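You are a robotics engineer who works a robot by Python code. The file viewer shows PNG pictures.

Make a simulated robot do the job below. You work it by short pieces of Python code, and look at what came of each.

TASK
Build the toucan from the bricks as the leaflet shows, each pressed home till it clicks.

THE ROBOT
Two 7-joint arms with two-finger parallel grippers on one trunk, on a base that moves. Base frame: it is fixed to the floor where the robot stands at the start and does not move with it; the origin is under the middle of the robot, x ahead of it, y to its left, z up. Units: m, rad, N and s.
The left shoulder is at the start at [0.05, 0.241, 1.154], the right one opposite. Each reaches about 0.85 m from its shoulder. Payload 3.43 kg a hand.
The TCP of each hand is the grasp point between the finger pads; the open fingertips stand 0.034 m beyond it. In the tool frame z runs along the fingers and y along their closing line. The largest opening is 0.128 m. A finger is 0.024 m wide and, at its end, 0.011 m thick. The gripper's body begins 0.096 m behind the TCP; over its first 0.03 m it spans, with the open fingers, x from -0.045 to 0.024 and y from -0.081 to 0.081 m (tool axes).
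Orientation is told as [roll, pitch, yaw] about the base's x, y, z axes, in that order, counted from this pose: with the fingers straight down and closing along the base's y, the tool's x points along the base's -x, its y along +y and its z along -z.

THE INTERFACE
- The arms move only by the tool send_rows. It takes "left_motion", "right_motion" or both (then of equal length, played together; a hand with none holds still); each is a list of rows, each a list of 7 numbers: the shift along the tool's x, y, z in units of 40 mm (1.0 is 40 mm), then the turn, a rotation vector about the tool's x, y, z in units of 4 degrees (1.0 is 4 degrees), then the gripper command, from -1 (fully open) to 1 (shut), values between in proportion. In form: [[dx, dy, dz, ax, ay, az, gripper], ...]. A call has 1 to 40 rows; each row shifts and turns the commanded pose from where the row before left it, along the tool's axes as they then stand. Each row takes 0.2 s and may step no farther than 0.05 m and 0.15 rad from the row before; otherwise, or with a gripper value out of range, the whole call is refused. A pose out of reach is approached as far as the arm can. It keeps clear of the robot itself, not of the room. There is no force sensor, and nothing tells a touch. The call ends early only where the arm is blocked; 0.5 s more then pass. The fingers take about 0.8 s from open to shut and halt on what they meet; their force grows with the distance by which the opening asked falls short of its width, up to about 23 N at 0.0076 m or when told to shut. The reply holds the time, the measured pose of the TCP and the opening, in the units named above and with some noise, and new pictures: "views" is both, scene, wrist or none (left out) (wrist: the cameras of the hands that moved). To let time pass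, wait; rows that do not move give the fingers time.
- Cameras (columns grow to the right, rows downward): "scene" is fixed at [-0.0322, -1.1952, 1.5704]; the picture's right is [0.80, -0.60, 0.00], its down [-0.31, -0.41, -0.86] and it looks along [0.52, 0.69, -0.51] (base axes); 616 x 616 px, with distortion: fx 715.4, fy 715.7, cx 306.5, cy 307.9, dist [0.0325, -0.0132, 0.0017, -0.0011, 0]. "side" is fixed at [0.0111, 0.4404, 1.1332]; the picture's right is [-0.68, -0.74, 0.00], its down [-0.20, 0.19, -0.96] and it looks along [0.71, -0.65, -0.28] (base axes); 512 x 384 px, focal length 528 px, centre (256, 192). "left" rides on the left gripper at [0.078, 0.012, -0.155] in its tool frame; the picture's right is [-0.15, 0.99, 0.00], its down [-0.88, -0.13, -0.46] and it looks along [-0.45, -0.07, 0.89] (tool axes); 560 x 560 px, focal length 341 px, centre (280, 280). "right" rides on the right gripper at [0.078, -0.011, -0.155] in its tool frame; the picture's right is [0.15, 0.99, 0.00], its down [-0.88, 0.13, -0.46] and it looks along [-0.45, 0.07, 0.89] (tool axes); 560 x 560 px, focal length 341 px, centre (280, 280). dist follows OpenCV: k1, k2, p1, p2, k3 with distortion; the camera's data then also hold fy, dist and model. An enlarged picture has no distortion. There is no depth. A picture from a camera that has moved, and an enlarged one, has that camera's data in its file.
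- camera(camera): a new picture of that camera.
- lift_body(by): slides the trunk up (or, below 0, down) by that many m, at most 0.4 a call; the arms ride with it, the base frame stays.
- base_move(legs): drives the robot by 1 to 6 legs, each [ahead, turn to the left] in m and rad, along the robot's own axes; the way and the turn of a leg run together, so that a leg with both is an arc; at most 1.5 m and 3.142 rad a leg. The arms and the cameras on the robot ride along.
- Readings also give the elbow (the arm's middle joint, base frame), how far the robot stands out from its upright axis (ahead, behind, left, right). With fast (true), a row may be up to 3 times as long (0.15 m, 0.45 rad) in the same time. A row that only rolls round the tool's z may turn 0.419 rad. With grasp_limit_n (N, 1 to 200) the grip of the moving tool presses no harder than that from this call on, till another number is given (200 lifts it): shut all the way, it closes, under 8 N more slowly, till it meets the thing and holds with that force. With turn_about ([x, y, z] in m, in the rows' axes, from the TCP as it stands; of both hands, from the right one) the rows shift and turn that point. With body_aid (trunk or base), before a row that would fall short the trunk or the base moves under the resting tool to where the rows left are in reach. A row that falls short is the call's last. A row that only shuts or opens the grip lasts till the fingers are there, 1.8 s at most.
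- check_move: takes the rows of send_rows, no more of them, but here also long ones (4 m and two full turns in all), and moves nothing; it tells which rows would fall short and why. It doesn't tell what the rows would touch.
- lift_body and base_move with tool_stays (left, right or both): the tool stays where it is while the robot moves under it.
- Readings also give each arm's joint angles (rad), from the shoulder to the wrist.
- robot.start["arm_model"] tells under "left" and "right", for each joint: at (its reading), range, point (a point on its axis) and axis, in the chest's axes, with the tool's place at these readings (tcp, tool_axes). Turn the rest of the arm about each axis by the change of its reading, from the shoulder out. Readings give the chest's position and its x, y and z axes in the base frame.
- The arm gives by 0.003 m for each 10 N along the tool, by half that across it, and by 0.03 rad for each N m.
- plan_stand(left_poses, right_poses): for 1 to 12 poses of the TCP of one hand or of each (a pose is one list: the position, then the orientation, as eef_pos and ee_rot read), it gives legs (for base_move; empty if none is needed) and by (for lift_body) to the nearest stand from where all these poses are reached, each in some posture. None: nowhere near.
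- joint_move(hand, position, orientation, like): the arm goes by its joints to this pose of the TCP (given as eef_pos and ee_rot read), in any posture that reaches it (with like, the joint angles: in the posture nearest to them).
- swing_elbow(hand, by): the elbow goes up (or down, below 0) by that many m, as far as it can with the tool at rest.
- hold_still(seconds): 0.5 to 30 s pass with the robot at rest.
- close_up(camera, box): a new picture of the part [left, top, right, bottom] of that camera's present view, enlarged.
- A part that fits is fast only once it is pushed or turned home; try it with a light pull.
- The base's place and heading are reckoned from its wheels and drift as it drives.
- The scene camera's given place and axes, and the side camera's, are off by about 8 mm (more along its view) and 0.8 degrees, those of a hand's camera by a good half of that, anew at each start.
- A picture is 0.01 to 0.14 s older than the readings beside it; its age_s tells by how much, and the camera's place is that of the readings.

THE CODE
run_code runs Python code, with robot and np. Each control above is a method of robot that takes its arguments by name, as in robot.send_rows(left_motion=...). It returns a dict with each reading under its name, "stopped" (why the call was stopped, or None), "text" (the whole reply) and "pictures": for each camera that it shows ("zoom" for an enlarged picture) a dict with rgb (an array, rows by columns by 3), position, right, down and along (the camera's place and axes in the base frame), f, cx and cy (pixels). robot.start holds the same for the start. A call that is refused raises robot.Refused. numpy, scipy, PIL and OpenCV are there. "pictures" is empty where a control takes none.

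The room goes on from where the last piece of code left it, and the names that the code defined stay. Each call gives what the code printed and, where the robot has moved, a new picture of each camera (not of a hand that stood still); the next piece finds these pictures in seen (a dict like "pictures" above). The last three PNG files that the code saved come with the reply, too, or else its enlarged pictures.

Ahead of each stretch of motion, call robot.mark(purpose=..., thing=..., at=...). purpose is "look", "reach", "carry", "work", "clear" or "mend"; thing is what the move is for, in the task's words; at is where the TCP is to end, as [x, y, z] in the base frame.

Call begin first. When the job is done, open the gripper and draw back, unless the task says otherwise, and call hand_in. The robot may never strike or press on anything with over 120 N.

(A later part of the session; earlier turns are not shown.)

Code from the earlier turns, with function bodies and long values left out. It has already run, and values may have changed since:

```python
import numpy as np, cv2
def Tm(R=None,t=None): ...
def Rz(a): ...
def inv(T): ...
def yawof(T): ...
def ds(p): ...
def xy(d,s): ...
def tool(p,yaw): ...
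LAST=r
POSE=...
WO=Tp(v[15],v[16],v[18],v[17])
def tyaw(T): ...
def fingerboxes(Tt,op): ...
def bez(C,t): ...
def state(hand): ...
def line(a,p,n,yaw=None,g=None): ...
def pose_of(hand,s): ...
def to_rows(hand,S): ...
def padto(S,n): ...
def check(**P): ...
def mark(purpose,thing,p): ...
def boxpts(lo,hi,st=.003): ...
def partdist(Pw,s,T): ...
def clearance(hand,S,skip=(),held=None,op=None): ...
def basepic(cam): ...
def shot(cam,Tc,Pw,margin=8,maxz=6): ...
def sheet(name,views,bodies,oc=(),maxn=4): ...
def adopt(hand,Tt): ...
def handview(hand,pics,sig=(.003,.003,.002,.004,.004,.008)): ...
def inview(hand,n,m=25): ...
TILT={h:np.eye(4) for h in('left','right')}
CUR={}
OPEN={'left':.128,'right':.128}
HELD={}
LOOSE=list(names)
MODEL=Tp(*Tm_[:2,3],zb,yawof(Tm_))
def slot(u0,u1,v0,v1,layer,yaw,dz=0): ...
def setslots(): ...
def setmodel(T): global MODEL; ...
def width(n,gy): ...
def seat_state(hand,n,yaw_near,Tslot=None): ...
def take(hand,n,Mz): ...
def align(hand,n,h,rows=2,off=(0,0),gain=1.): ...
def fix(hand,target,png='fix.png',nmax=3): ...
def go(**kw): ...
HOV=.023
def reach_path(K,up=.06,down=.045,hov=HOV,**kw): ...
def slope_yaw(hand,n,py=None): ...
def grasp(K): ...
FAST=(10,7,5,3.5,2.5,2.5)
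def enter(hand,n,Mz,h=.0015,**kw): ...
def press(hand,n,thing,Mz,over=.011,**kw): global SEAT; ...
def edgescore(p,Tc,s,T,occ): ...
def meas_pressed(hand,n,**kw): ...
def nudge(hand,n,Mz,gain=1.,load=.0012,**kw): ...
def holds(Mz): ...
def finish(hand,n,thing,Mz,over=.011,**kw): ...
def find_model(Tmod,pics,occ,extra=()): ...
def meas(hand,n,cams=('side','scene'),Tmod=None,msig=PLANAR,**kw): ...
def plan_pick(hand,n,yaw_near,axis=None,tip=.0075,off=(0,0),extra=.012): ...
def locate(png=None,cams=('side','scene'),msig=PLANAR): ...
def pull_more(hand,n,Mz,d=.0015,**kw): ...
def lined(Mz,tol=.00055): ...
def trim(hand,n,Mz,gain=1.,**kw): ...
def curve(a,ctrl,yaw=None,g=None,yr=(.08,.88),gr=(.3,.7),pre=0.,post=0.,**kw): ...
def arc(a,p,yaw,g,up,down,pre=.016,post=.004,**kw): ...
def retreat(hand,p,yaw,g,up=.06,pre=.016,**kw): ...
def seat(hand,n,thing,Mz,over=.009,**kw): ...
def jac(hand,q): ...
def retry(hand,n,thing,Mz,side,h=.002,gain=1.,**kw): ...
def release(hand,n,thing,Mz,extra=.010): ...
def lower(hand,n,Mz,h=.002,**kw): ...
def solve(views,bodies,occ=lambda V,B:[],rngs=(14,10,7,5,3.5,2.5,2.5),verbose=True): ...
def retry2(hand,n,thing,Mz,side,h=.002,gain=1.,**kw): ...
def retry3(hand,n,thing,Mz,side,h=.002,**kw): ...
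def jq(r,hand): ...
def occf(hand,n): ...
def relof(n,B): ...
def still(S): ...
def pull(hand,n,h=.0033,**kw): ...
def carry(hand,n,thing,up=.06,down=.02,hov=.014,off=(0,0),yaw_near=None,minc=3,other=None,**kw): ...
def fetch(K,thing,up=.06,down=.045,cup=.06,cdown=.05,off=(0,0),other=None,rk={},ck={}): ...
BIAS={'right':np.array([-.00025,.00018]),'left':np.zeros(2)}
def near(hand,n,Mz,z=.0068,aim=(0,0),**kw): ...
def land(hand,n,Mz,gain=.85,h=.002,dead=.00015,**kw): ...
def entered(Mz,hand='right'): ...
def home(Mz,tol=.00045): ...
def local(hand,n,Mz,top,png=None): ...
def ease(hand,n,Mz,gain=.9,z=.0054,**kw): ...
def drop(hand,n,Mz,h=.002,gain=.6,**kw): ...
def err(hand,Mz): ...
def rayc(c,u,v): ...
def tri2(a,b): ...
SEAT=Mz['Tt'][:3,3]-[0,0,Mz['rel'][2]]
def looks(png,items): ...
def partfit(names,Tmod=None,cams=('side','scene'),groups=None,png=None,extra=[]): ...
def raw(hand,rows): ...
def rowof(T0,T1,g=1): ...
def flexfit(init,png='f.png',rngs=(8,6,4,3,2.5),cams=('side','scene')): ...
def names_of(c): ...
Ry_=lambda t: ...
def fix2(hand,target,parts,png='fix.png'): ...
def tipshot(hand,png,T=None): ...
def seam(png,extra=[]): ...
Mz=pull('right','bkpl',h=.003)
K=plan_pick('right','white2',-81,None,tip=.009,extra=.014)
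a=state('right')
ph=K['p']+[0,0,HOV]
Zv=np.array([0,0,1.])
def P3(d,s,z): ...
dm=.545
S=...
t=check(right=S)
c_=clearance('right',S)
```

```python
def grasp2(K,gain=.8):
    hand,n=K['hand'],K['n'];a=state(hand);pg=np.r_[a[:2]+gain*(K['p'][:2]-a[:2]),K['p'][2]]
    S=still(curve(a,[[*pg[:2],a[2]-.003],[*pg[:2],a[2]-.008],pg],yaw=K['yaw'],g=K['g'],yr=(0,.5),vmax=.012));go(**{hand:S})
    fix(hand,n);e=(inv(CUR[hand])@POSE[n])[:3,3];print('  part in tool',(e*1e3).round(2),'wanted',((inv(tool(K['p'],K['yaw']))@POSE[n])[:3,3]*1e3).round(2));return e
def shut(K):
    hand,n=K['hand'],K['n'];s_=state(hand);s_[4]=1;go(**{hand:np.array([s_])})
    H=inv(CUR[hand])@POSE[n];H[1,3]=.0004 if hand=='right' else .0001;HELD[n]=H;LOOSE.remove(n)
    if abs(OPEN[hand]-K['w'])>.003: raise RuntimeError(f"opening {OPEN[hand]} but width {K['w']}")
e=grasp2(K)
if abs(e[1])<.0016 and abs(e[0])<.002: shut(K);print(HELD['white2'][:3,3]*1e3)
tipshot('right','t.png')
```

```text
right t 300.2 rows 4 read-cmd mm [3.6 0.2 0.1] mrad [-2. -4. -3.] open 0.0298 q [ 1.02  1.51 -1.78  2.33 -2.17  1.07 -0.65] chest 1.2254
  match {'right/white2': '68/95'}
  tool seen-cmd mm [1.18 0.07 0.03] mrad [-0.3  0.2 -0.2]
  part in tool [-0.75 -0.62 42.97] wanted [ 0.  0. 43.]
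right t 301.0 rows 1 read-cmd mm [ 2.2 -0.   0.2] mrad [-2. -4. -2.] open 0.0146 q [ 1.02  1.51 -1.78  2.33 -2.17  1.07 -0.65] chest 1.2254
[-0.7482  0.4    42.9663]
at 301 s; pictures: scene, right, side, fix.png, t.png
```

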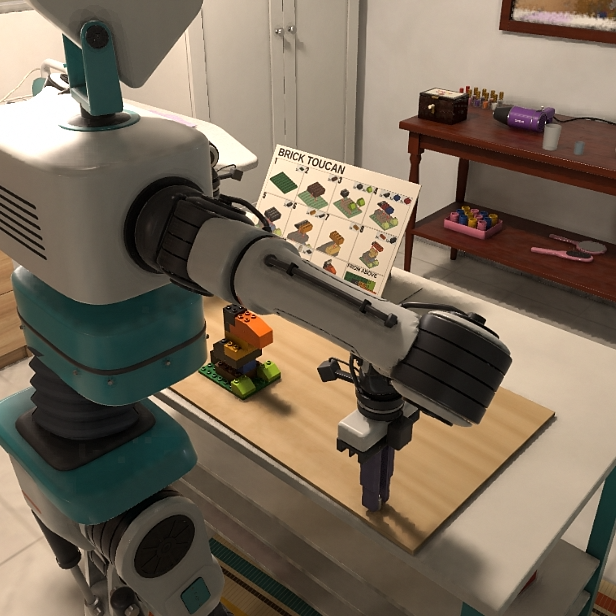

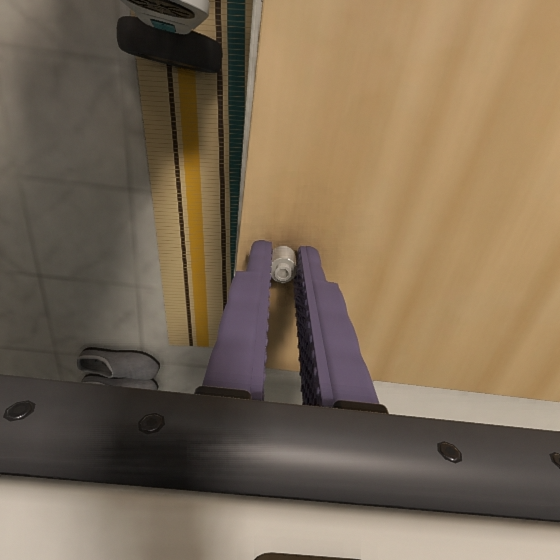

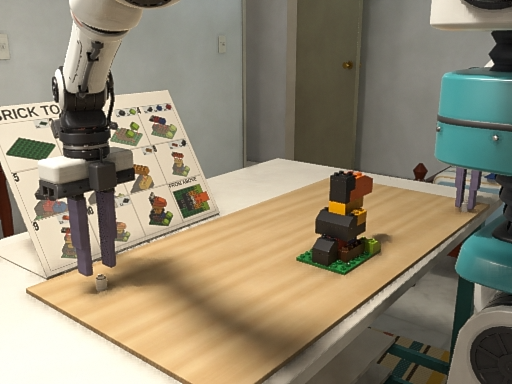

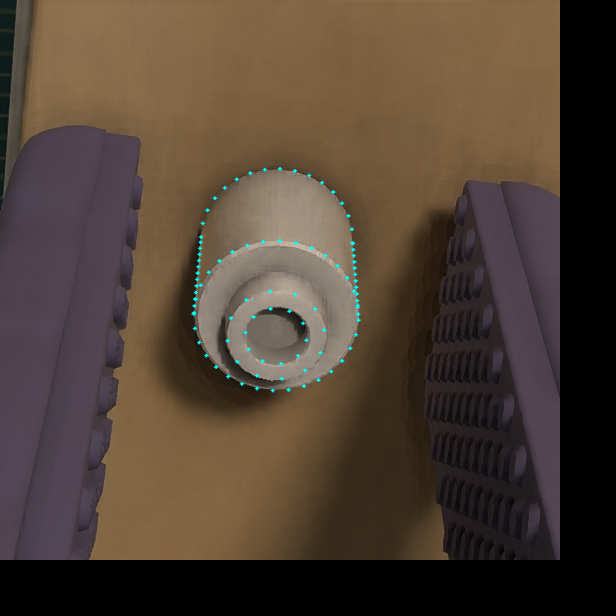

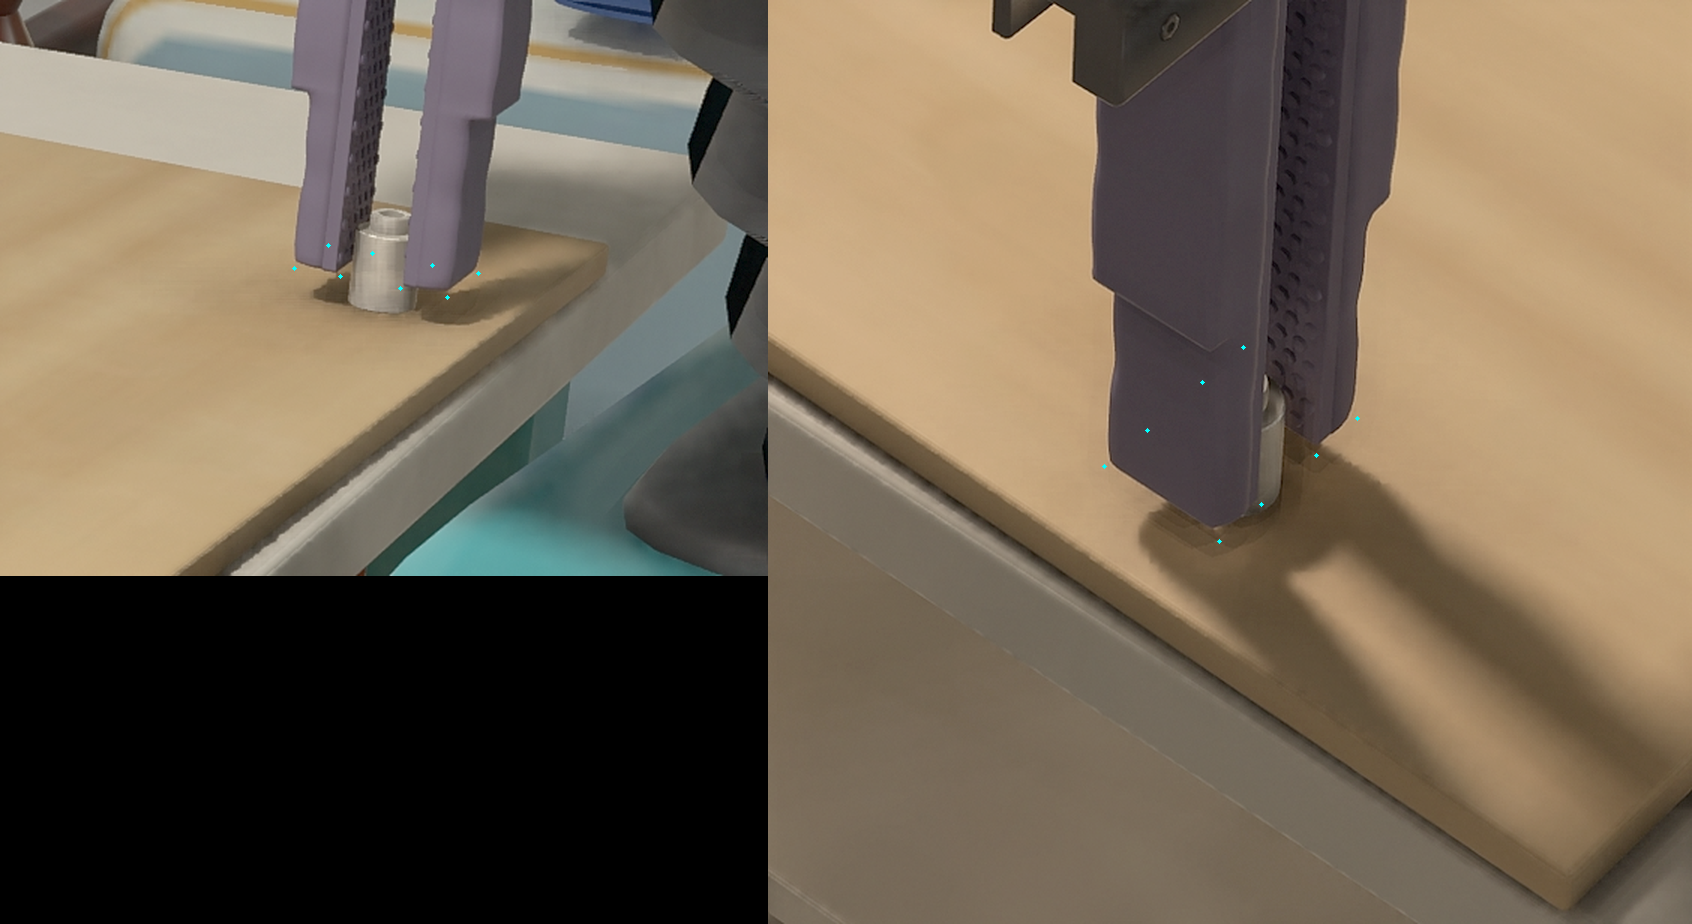

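```python
HELD['white2'][2,3]+=.0007
p,y=seat_state('right','white2',np.degrees(0)+yawof(MODEL));a=state('right');o=MODEL[:3,:3]@[.002,0,0];ph=p+Zv*.014+o;pe=ph+o+Zv*.013
S=curve(a,[a[:3]+Zv*.035,P3(.485,-.70,.88),P3(.56,-.52,.99),pe+Zv*.025,pe+Zv*.016,pe],yaw=y,g=1,pre=.012,post=.002,v1=.008,yr=(.15,.88))
S=still(np.vstack([S,np.r_[ph+Zv*.008,y,1],np.r_[ph,y,1]]));t=check(right=S);c_=clearance('right',S,held='white2',op=OPEN['right']);print(len(S),t[:300],c_,np.degrees(y))
assert 'every row' in t and all(v[0]>5 for v in c_.values())
mark('carry','first white round brick',p);go(right=S);Mz=meas('right','white2')
```

```text
17 every row is in reach {'bkpl': (9.8, 16)} -81.43660871050923
right t 304.5 rows 17 read-cmd mm [ 3.1  0.1 -0.1] mrad [ 2.  1. -2.] open 0.0146 q [ 1.45  0.09 -1.52  1.94 -1.67  1.65  0.23] chest 1.2254
  match {'right/model': '1355/1751', 'right/held': '45/63', 'side/model': '1606/1941', 'side/held': '42/53', 'scene/model': '2485/2895', 'scene/held': '38/42'}
  model moved [ 0.02  0.01  0.   -0.    0.   -0.36] 
  PART ON SLOT (u,v,z mm; mrad) [ 0.63 -0.61 16.04  5.93  3.78  0.11] 
  slip in hand [-0.2 -0.  -0.1  0.9 -0.6  0.2] origin [-0.98  0.32 43.61] tool-cmd [-1.02  1.26  1.99]
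at 305 s; pictures: scene, right, side, m.png
```

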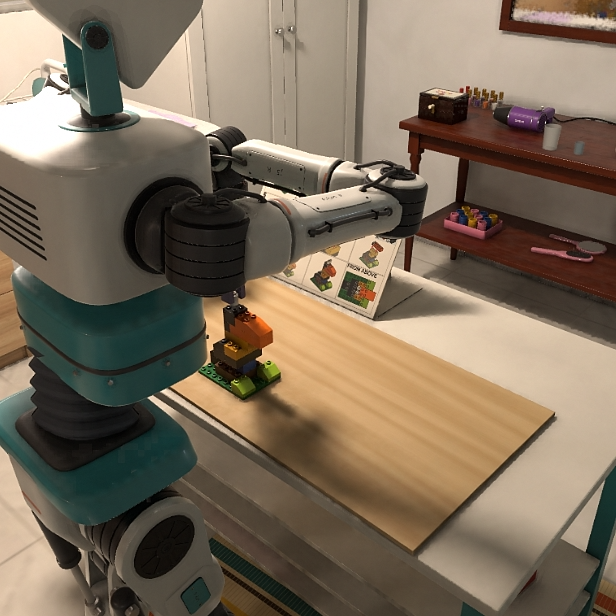

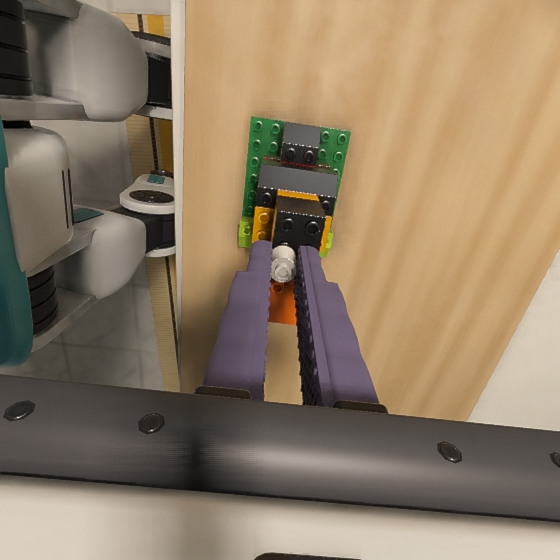

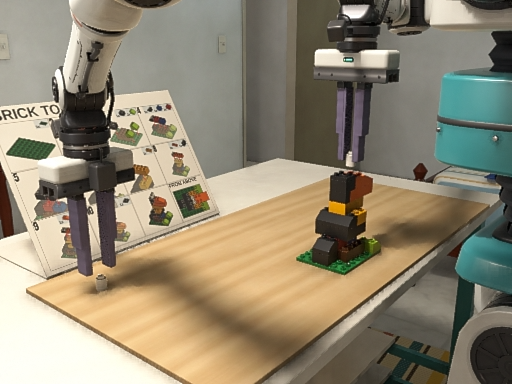

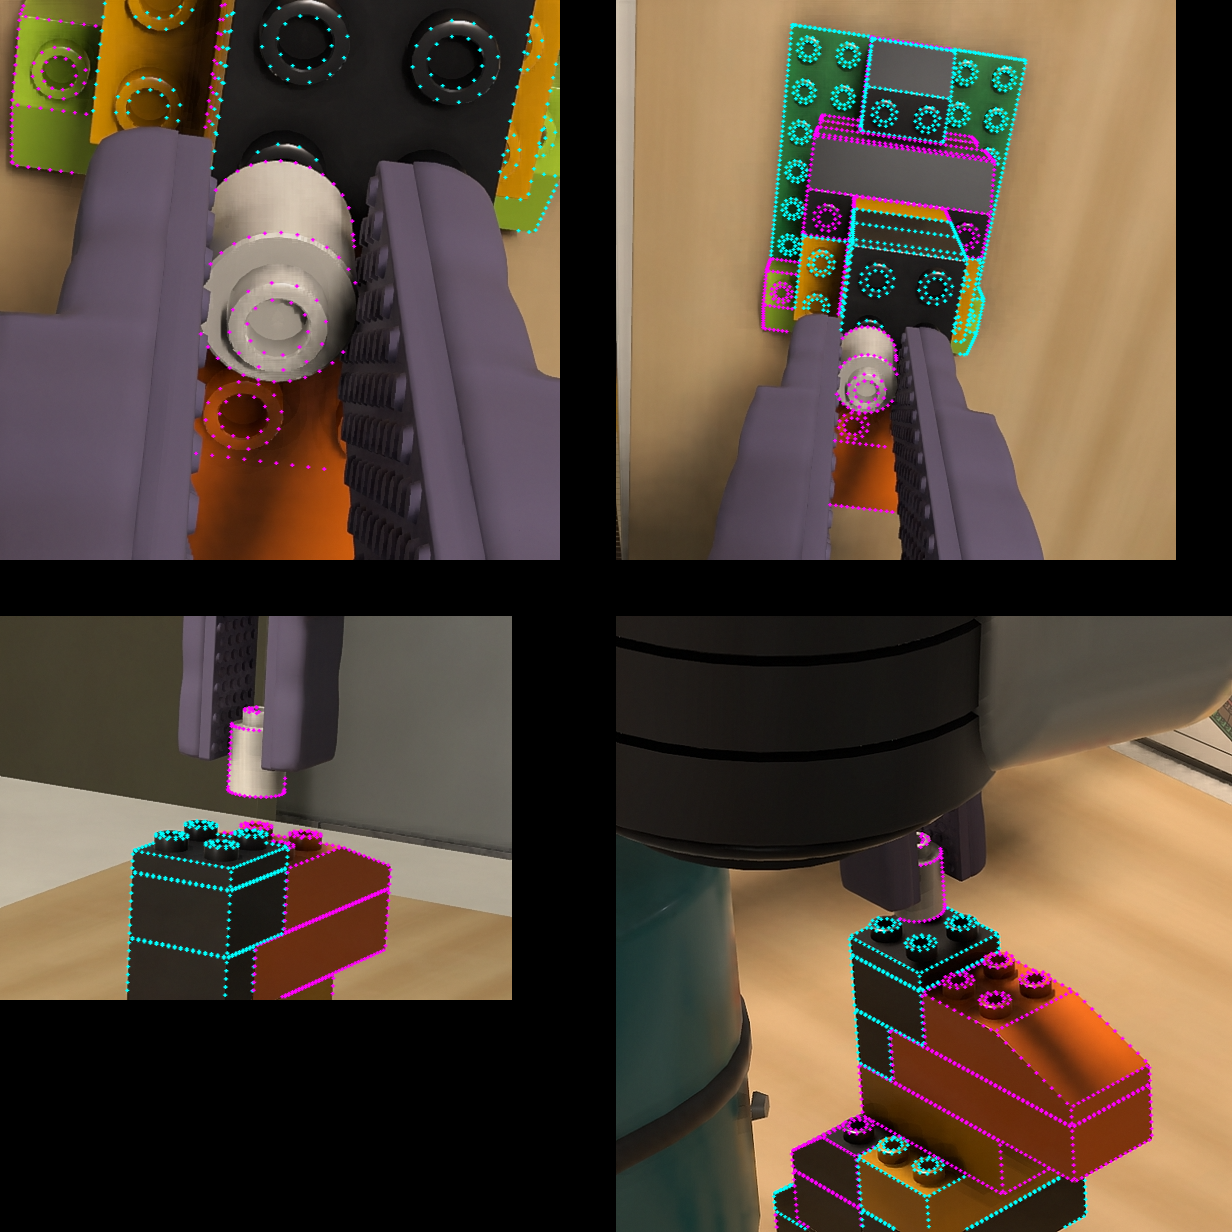

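```python
def flat(n):
    H=HELD[n];HELD[n]=Tm(tool([0,0,0],0)[:3,:3].T@Rz(yawof(tool([0,0,0],0)@H)),H[:3,3])
def take(hand,n,Mz):
    adopt(hand,Mz['Tt']);setmodel(Mz['Tm']);HELD[n]=inv(CUR[hand])@Mz['Tb'];flat(n)
TOPS=['or25','bk12','bk22b','orsl','bkpl']
BIAS['right']=np.array([0.0001,.00012])
Mz=near('right','white2',Mz,z=.0054);r=local('right','white2',Mz,TOPS);print(err('right',Mz))
```

```text
tool seen-cmd mm [ 1.39 -0.82 -1.99] mrad [-6.8  4.4 -0.1]
right t 305.3 rows 3 read-cmd mm [-1.4  1.2  0.9] mrad [ 2.  3. -1.] open 0.0146 q [ 1.44  0.1  -1.54  1.94 -1.69  1.63  0.22] chest 1.2254
   [ 1.436  0.096 -1.541  1.943 -1.689  1.632  0.222]
  match {'right/model': '1298/1688', 'right/held': '43/63', 'side/model': '1630/1984', 'side/held': '44/53', 'scene/model': '2534/2956', 'scene/held': '38/42'}
  model moved [-0.    0.01  0.   -0.    0.    0.1 ] 
  PART ON SLOT (u,v,z mm; mrad) [ 1.52  0.3   4.9   5.4   3.78 -0.43] 
  slip in hand [-0.2 -0.2  0.1  0.5 -1.7  0.3] origin [-1.07  0.36 43.74] tool-cmd [ 0.39 -1.33 -0.37]
  top vs model [ 0.16  0.13  0.07  0.26  1.82 -1.19]  part on top [1.47 0.28 4.86 4.94 2.17 0.81] {'right': '231/371', 'side': '389/520', 'scene': '736/869'}
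0.0014270244271132669
at 305 s; pictures: scene, right, side, m.png
```

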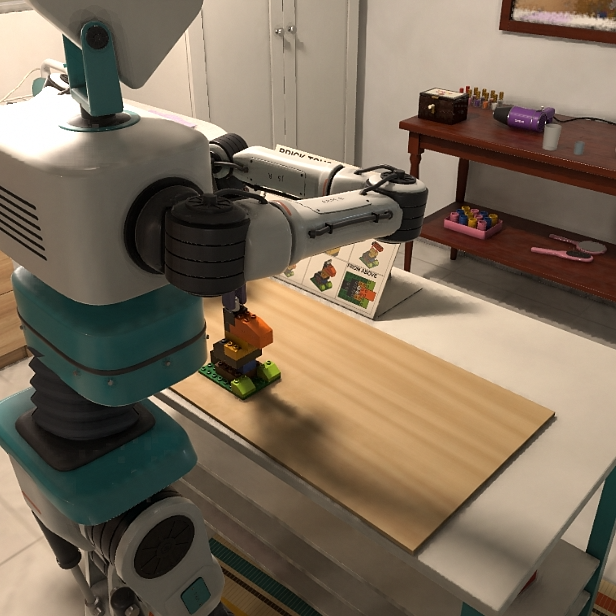

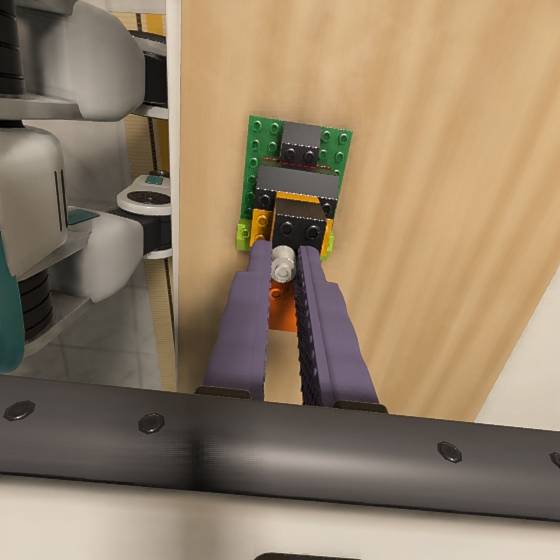

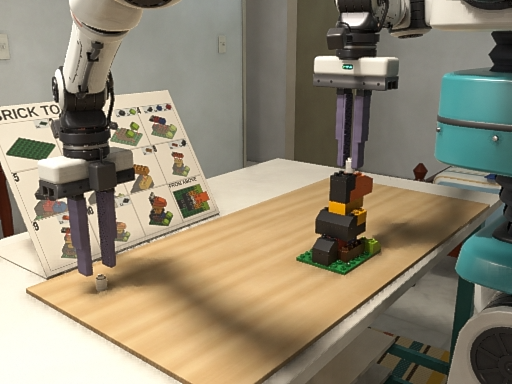

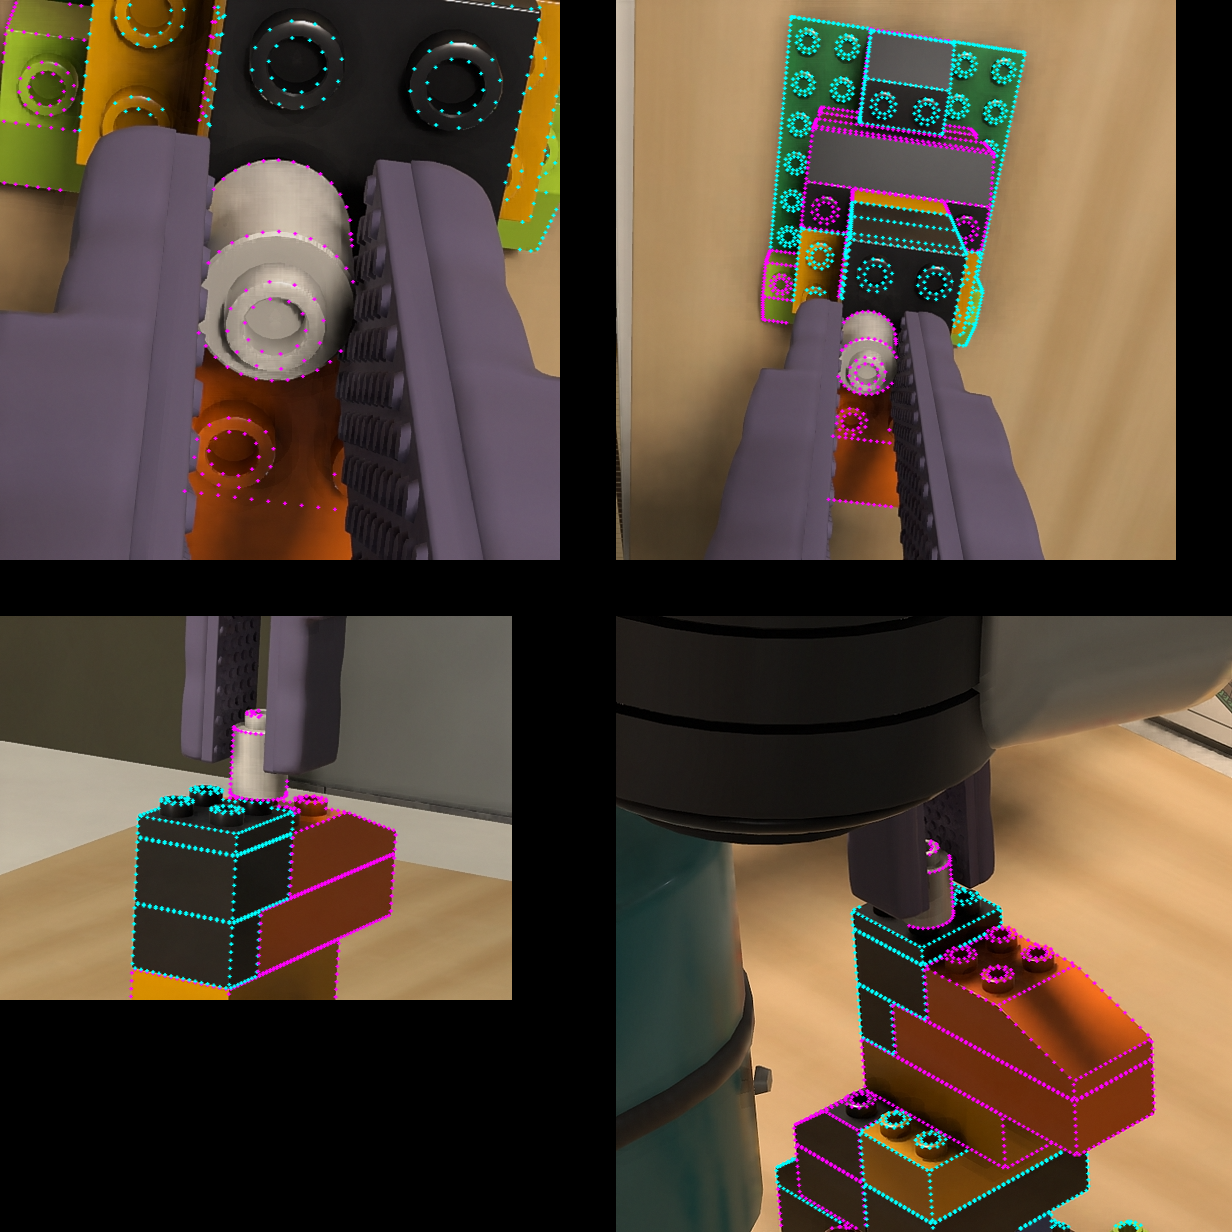

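```python
def ease(hand,n,Mz,gain=.9,z=.0054,**kw):
    setmodel(Mz['Tm']);HELD[n]=inv(tool(Mz['Tt'][:3,3],tyaw(Mz['Tt']))@TILT[hand])@Mz['Tb'];flat(n)
    a=state(hand);e=Mz['rel'][:2]-BIAS[hand];p=a[:3]-gain*MODEL[:3,:3]@[*e,0];zs=Mz['Tt'][2,3]-Mz['rel'][2]
    print('  trim',(-gain*e*1e3).round(2));S=[]
    if Mz['Tt'][2,3]-a[2]>.0009 and Mz['rel'][2]<.0046: zt=zs+z;S.append(np.r_[a[:2],zt,a[3:]])
    else: zt=a[2]+np.clip(z-Mz['rel'][2],-.002,.001)*.7
    r=go(**{hand:still(S+[np.r_[p[:2],zt,a[3:]]])});print('  ',jq(r,hand)[0]);return meas(hand,n,**kw)
Mz=ease('right','white2',Mz,gain=.85,z=.005);print(err('right',Mz))
if err('right',Mz)<.0007: Mz=drop('right','white2',Mz,gain=.75);print(entered(Mz,'right'))
```

```text
trim [-1.2  -0.15]
right t 305.9 rows 2 read-cmd mm [-0.6  0.1  0.3] mrad [ 2.  1. -2.] open 0.0146 q [ 1.44  0.09 -1.54  1.94 -1.69  1.63  0.23] chest 1.2254
   [ 1.436  0.089 -1.543  1.941 -1.691  1.632  0.227]
  match {'right/model': '1345/1719', 'right/held': '45/63', 'side/model': '1617/1974', 'side/held': '38/53', 'scene/model': '2468/2939', 'scene/held': '40/43'}
  model moved [ 0.02  0.    0.   -0.    0.    0.01] 
  PART ON SLOT (u,v,z mm; mrad) [ 0.43 -0.58  4.51  6.28  3.49  0.03] 
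  slip in hand [-0.2 -0.2  0.1  0.3 -1.2  0.2] origin [-1.13  0.38 43.88] tool-cmd [-0.36 -1.49 -0.7 ]
0.0007693571268728745
at 306 s; pictures: scene, side, m.png
```

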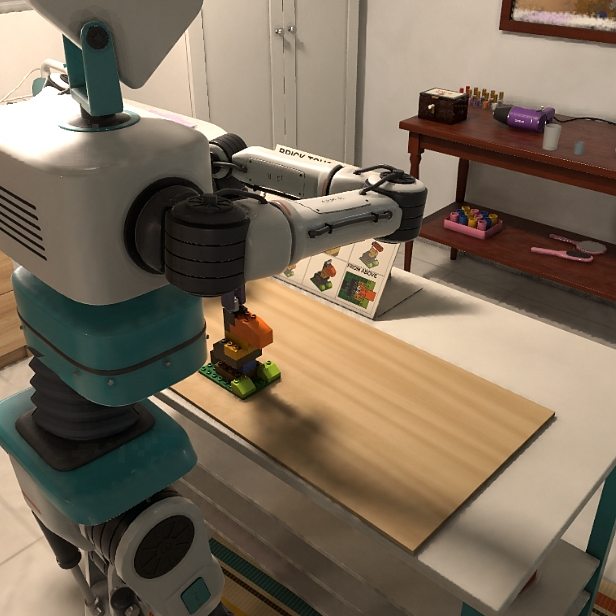

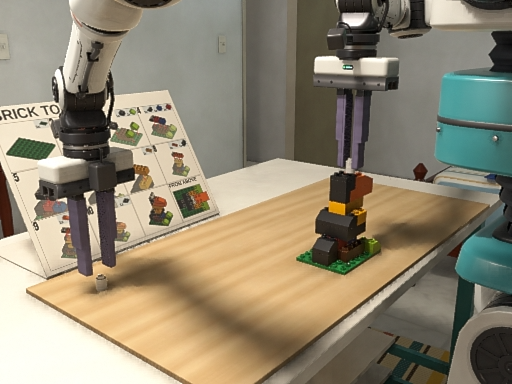

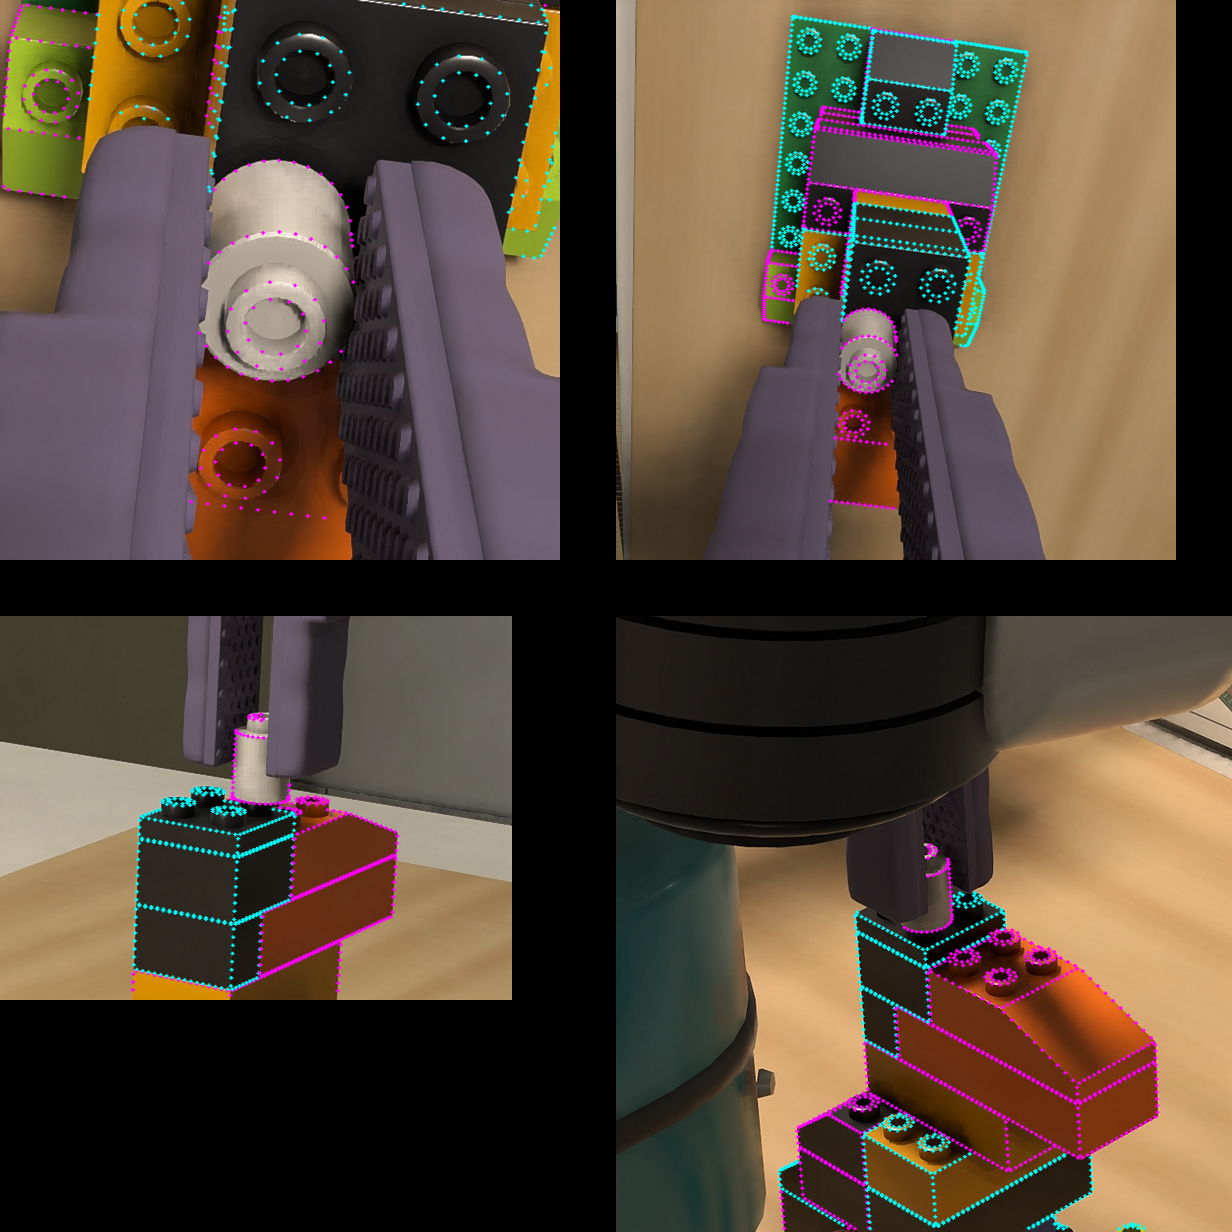

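```python
Mz=ease('right','white2',Mz,gain=.7,z=.0046);print(err('right',Mz))
if err('right',Mz)<.00062: Mz=drop('right','white2',Mz,gain=.6);print(entered(Mz,'right'))
```

```text
trim [-0.23  0.49]
right t 306.3 rows 2 read-cmd mm [-0.1  1.   1.1] mrad [ 2.  1. -2.] open 0.0146 q [ 1.44  0.09 -1.54  1.94 -1.69  1.63  0.22] chest 1.2254
   [ 1.436  0.087 -1.543  1.937 -1.689  1.632  0.223]
  match {'right/model': '1314/1713', 'right/held': '43/63', 'side/model': '1612/1975', 'side/held': '42/53', 'scene/model': '2555/2952', 'scene/held': '41/43'}
  model moved [ 0.02 -0.    0.   -0.    0.    0.02] 
  PART ON SLOT (u,v,z mm; mrad) [-0.28 -0.62  4.5   6.09  3.34 -0.55] 
  slip in hand [-0.1 -0.3 -0.1  0.5 -1.5  0. ] origin [-1.11  0.34 43.82] tool-cmd [-0.92 -1.13 -0.83]
0.0008320912592236796
at 306 s; pictures: scene, side, m.png
```

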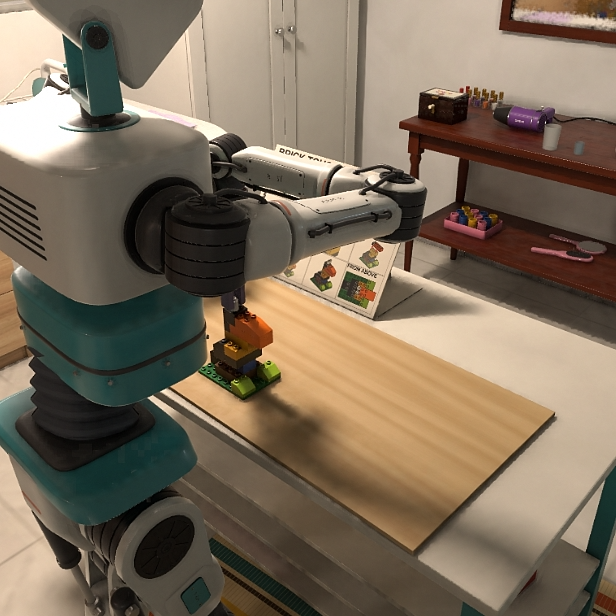

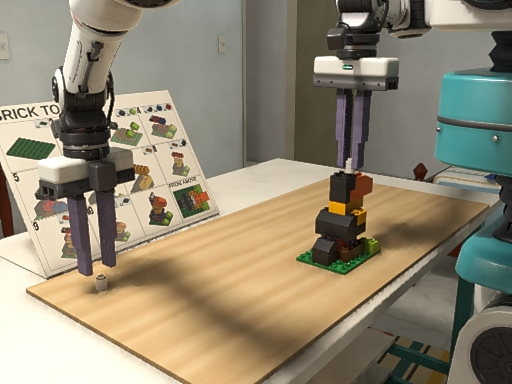

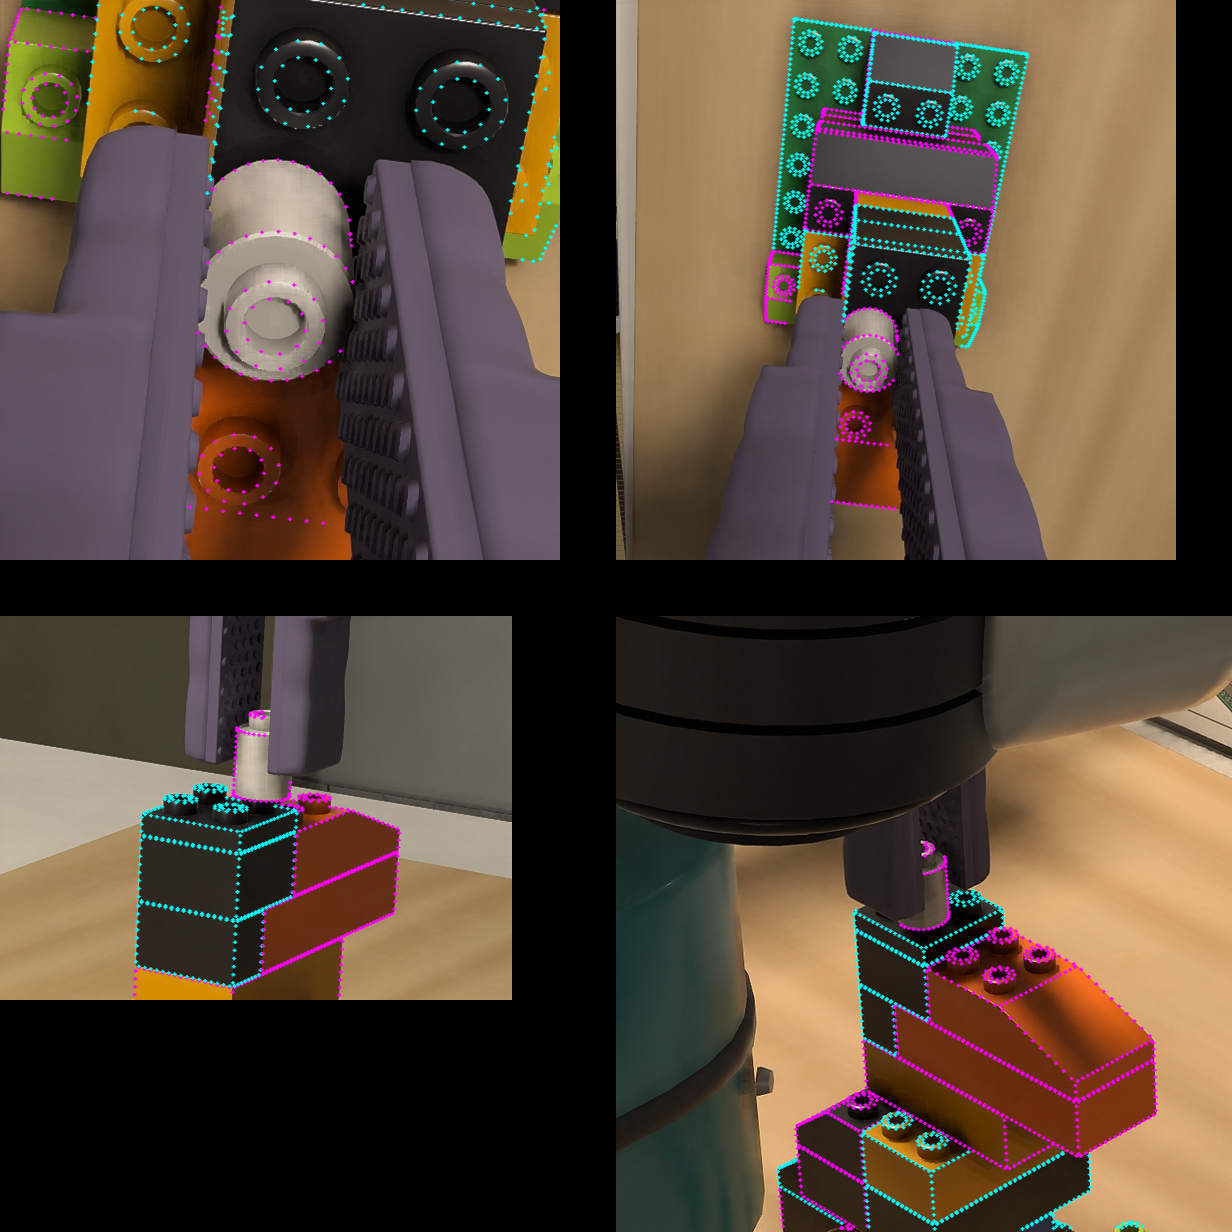

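```python
setmodel(Mz['Tm']);a=state('right');zs=a[2]-Mz['rel'][2];p=a[:3]+MODEL[:3,:3]@[.00025,.0005,0]
r=go(right=still([np.r_[p[:2],a[2]-.0001,a[3:]],np.r_[p[:2],zs+.0036,a[3:]],np.r_[p[:2],zs+.0022,a[3:]]]));print(jq(r,'right')[0])
Mz=meas('right','white2');print(entered(Mz,'right'))
```

```text
right t 307.2 rows 4 read-cmd mm [ 0.3  0.4 -1. ] mrad [ 0.  1. -2.] open 0.0146 q [ 1.44  0.09 -1.54  1.94 -1.69  1.63  0.22] chest 1.2255
[ 1.436  0.087 -1.543  1.936 -1.693  1.63   0.223]
  match {'right/model': '1316/1722', 'right/held': '45/63', 'side/model': '1641/1973', 'side/held': '42/53', 'scene/model': '2525/2952', 'scene/held': '40/43'}
  model moved [ 0.03 -0.    0.   -0.    0.   -0.08] 
  PART ON SLOT (u,v,z mm; mrad) [-0.8  -0.28  4.16  4.03  2.8  -2.06] 
  slip in hand [-0.1 -0.2 -0.1  3.1 -1.8  1.8] origin [-1.1   0.34 43.8 ] tool-cmd [-1.2  -0.43  1.11]
False
at 307 s; pictures: scene, side, m.png
```

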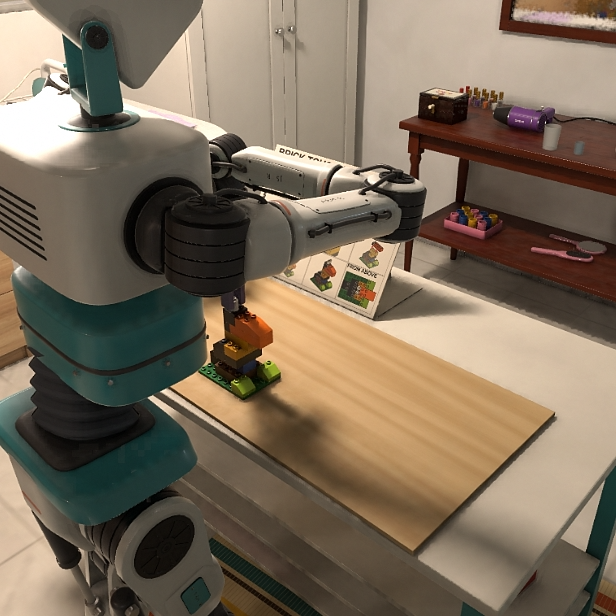

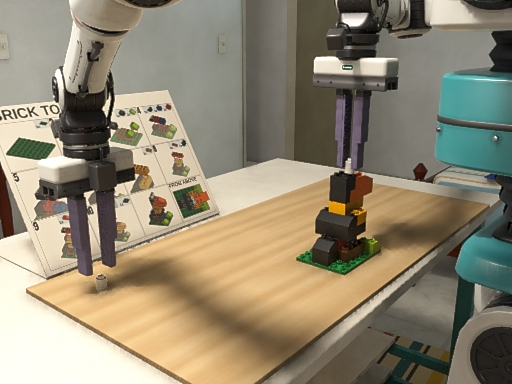

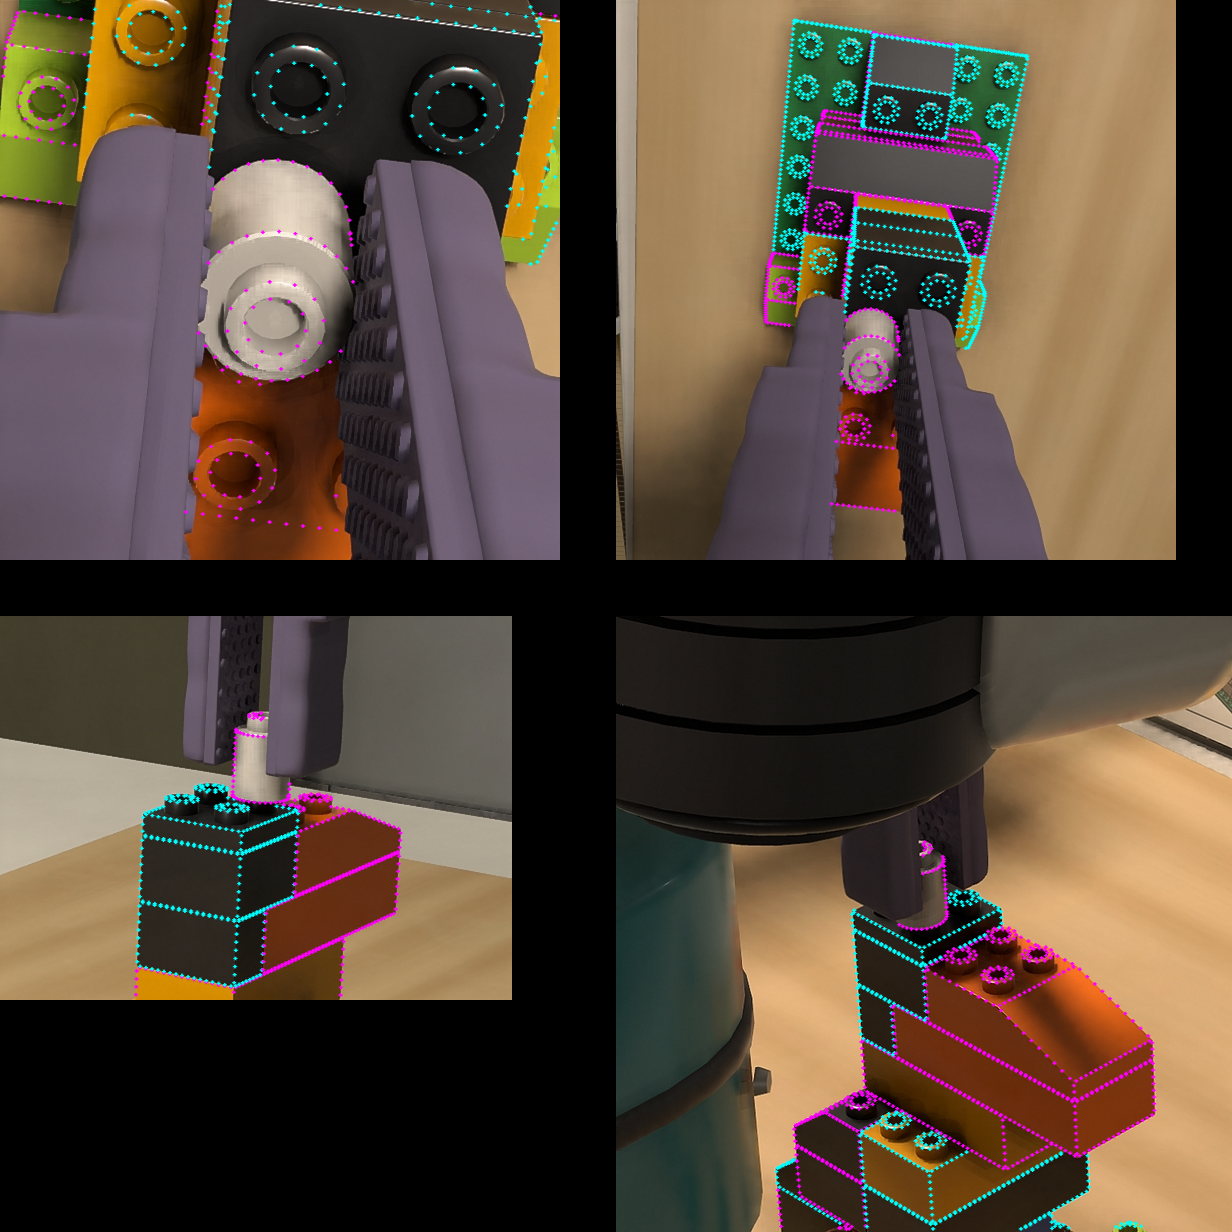

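```python
setmodel(Mz['Tm']);a=state('right');p=a[:3]+MODEL[:3,:3]@[.0009,.0004,0]
r=go(right=still([np.r_[(a[:2]+p[:2])/2,a[2]+.001,a[3:]],np.r_[p[:2],a[2]+.001,a[3:]],np.r_[p[:2],a[2]+.0002,a[3:]]]));print(jq(r,'right')[0])
Mz=meas('right','white2');print(entered(Mz,'right'))
```

```text
right t 308.2 rows 4 read-cmd mm [ 0.7  0.1 -0. ] mrad [ 0.  1. -1.] open 0.0146 q [ 1.44  0.09 -1.55  1.94 -1.7   1.63  0.22] chest 1.2255
[ 1.435  0.089 -1.546  1.939 -1.695  1.63   0.225]
  match {'right/model': '1269/1702', 'right/held': '46/63', 'side/model': '1618/1971', 'side/held': '37/53', 'scene/model': '2565/2966', 'scene/held': '42/43'}
  model moved [ 0.21 -0.12  0.   -0.    0.    0.72] 
  PART ON SLOT (u,v,z mm; mrad) [ 0.05  0.11  3.17  6.58  4.32 -2.04] 
  slip in hand [-0.1 -0.3 -0.   0.8 -1.2  0.1] origin [-1.11  0.35 43.86] tool-cmd [-1.33 -0.64 -0.01]
True
at 308 s; pictures: scene, side, m.png
```

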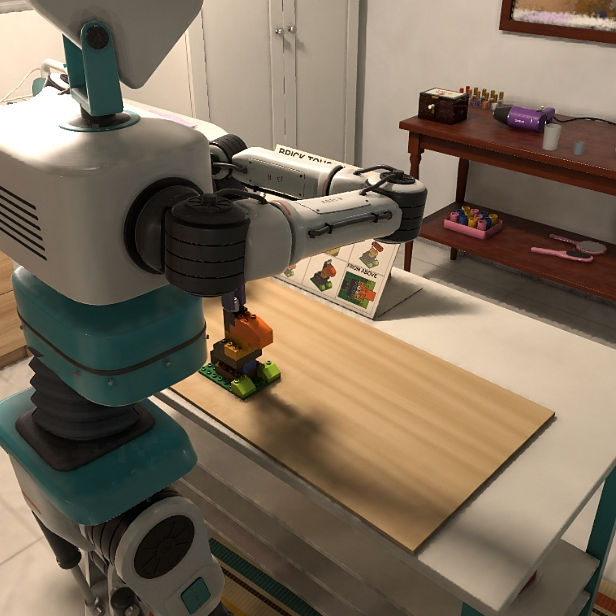

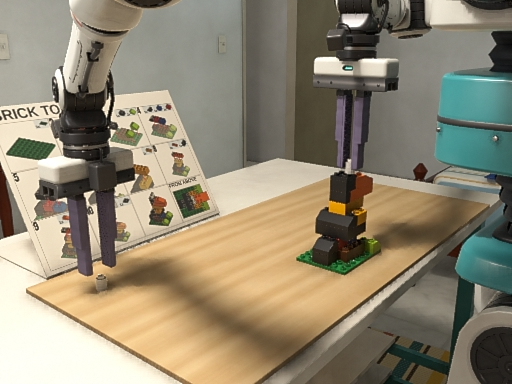

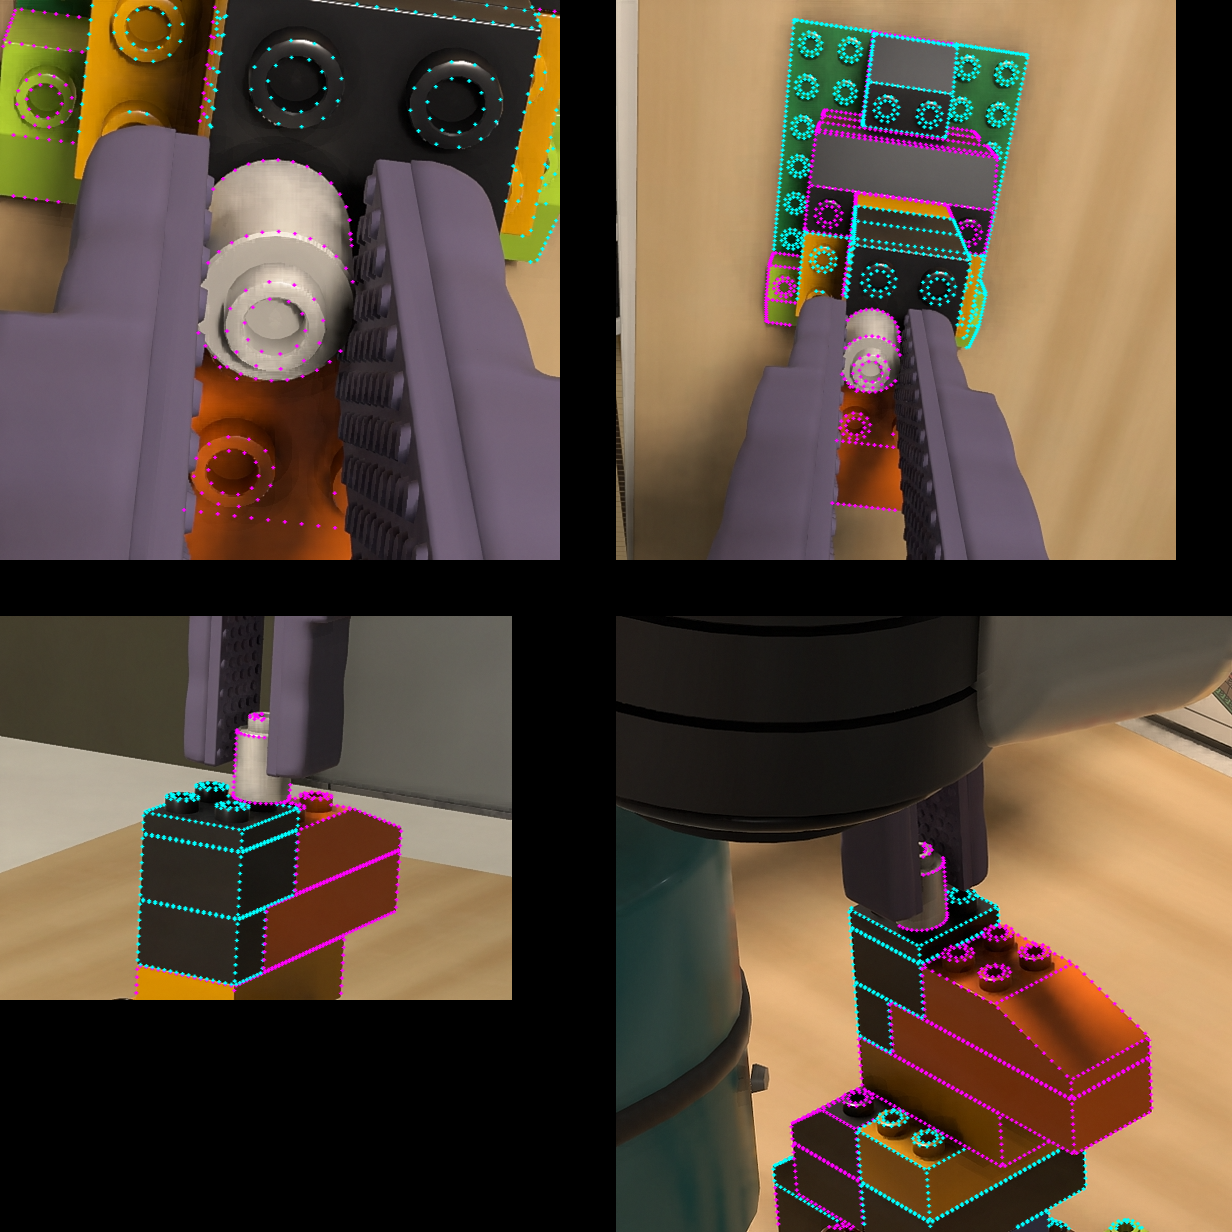

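```python
def press(hand,n,thing,Mz,over=.011,**kw):
    global SEAT
    setmodel(Mz['Tm']);HELD[n]=inv(tool(Mz['Tt'][:3,3],tyaw(Mz['Tt']))@TILT[hand])@Mz['Tb'];flat(n)
    a=state(hand);SEAT=Mz['Tt'][:3,3]-[0,0,Mz['rel'][2]];mark('work',thing,SEAT)
    go(**{hand:still(line(a,[*a[:2],SEAT[2]-over],3))})
    return meas_pressed(hand,n,rngs=FAST,**kw)
Mz=press('right','white2','first white round brick',Mz,.0068);print(home(Mz));seam('s.png')
```

```text
right t 309.1 rows 4 read-cmd mm [ 0.2 -0.3 -6.4] mrad [-3.  5. -1.] open 0.0146 q [ 1.43  0.09 -1.55  1.94 -1.7   1.62  0.22] chest 1.2251
  match {'right/model': '1257/1714', 'right/held': '32/49', 'side/model': '1657/2002', 'side/held': '25/34', 'scene/model': '2556/3015', 'scene/held': '23/29'}
  model moved [-0.14 -0.22 -0.   -0.    0.   -0.38] 
  PART ON SLOT (u,v,z mm; mrad) [-0.09  0.17 -0.36  7.04  4.3  -0.04] 
  slip in hand [-0.3 -0.3  0.1  0.4 -0.4  0.1] origin [-1.16  0.37 43.96] tool-cmd [-1.57 -0.3   6.53]
True
at 309 s; pictures: scene, right, side, m.png, s.png
```

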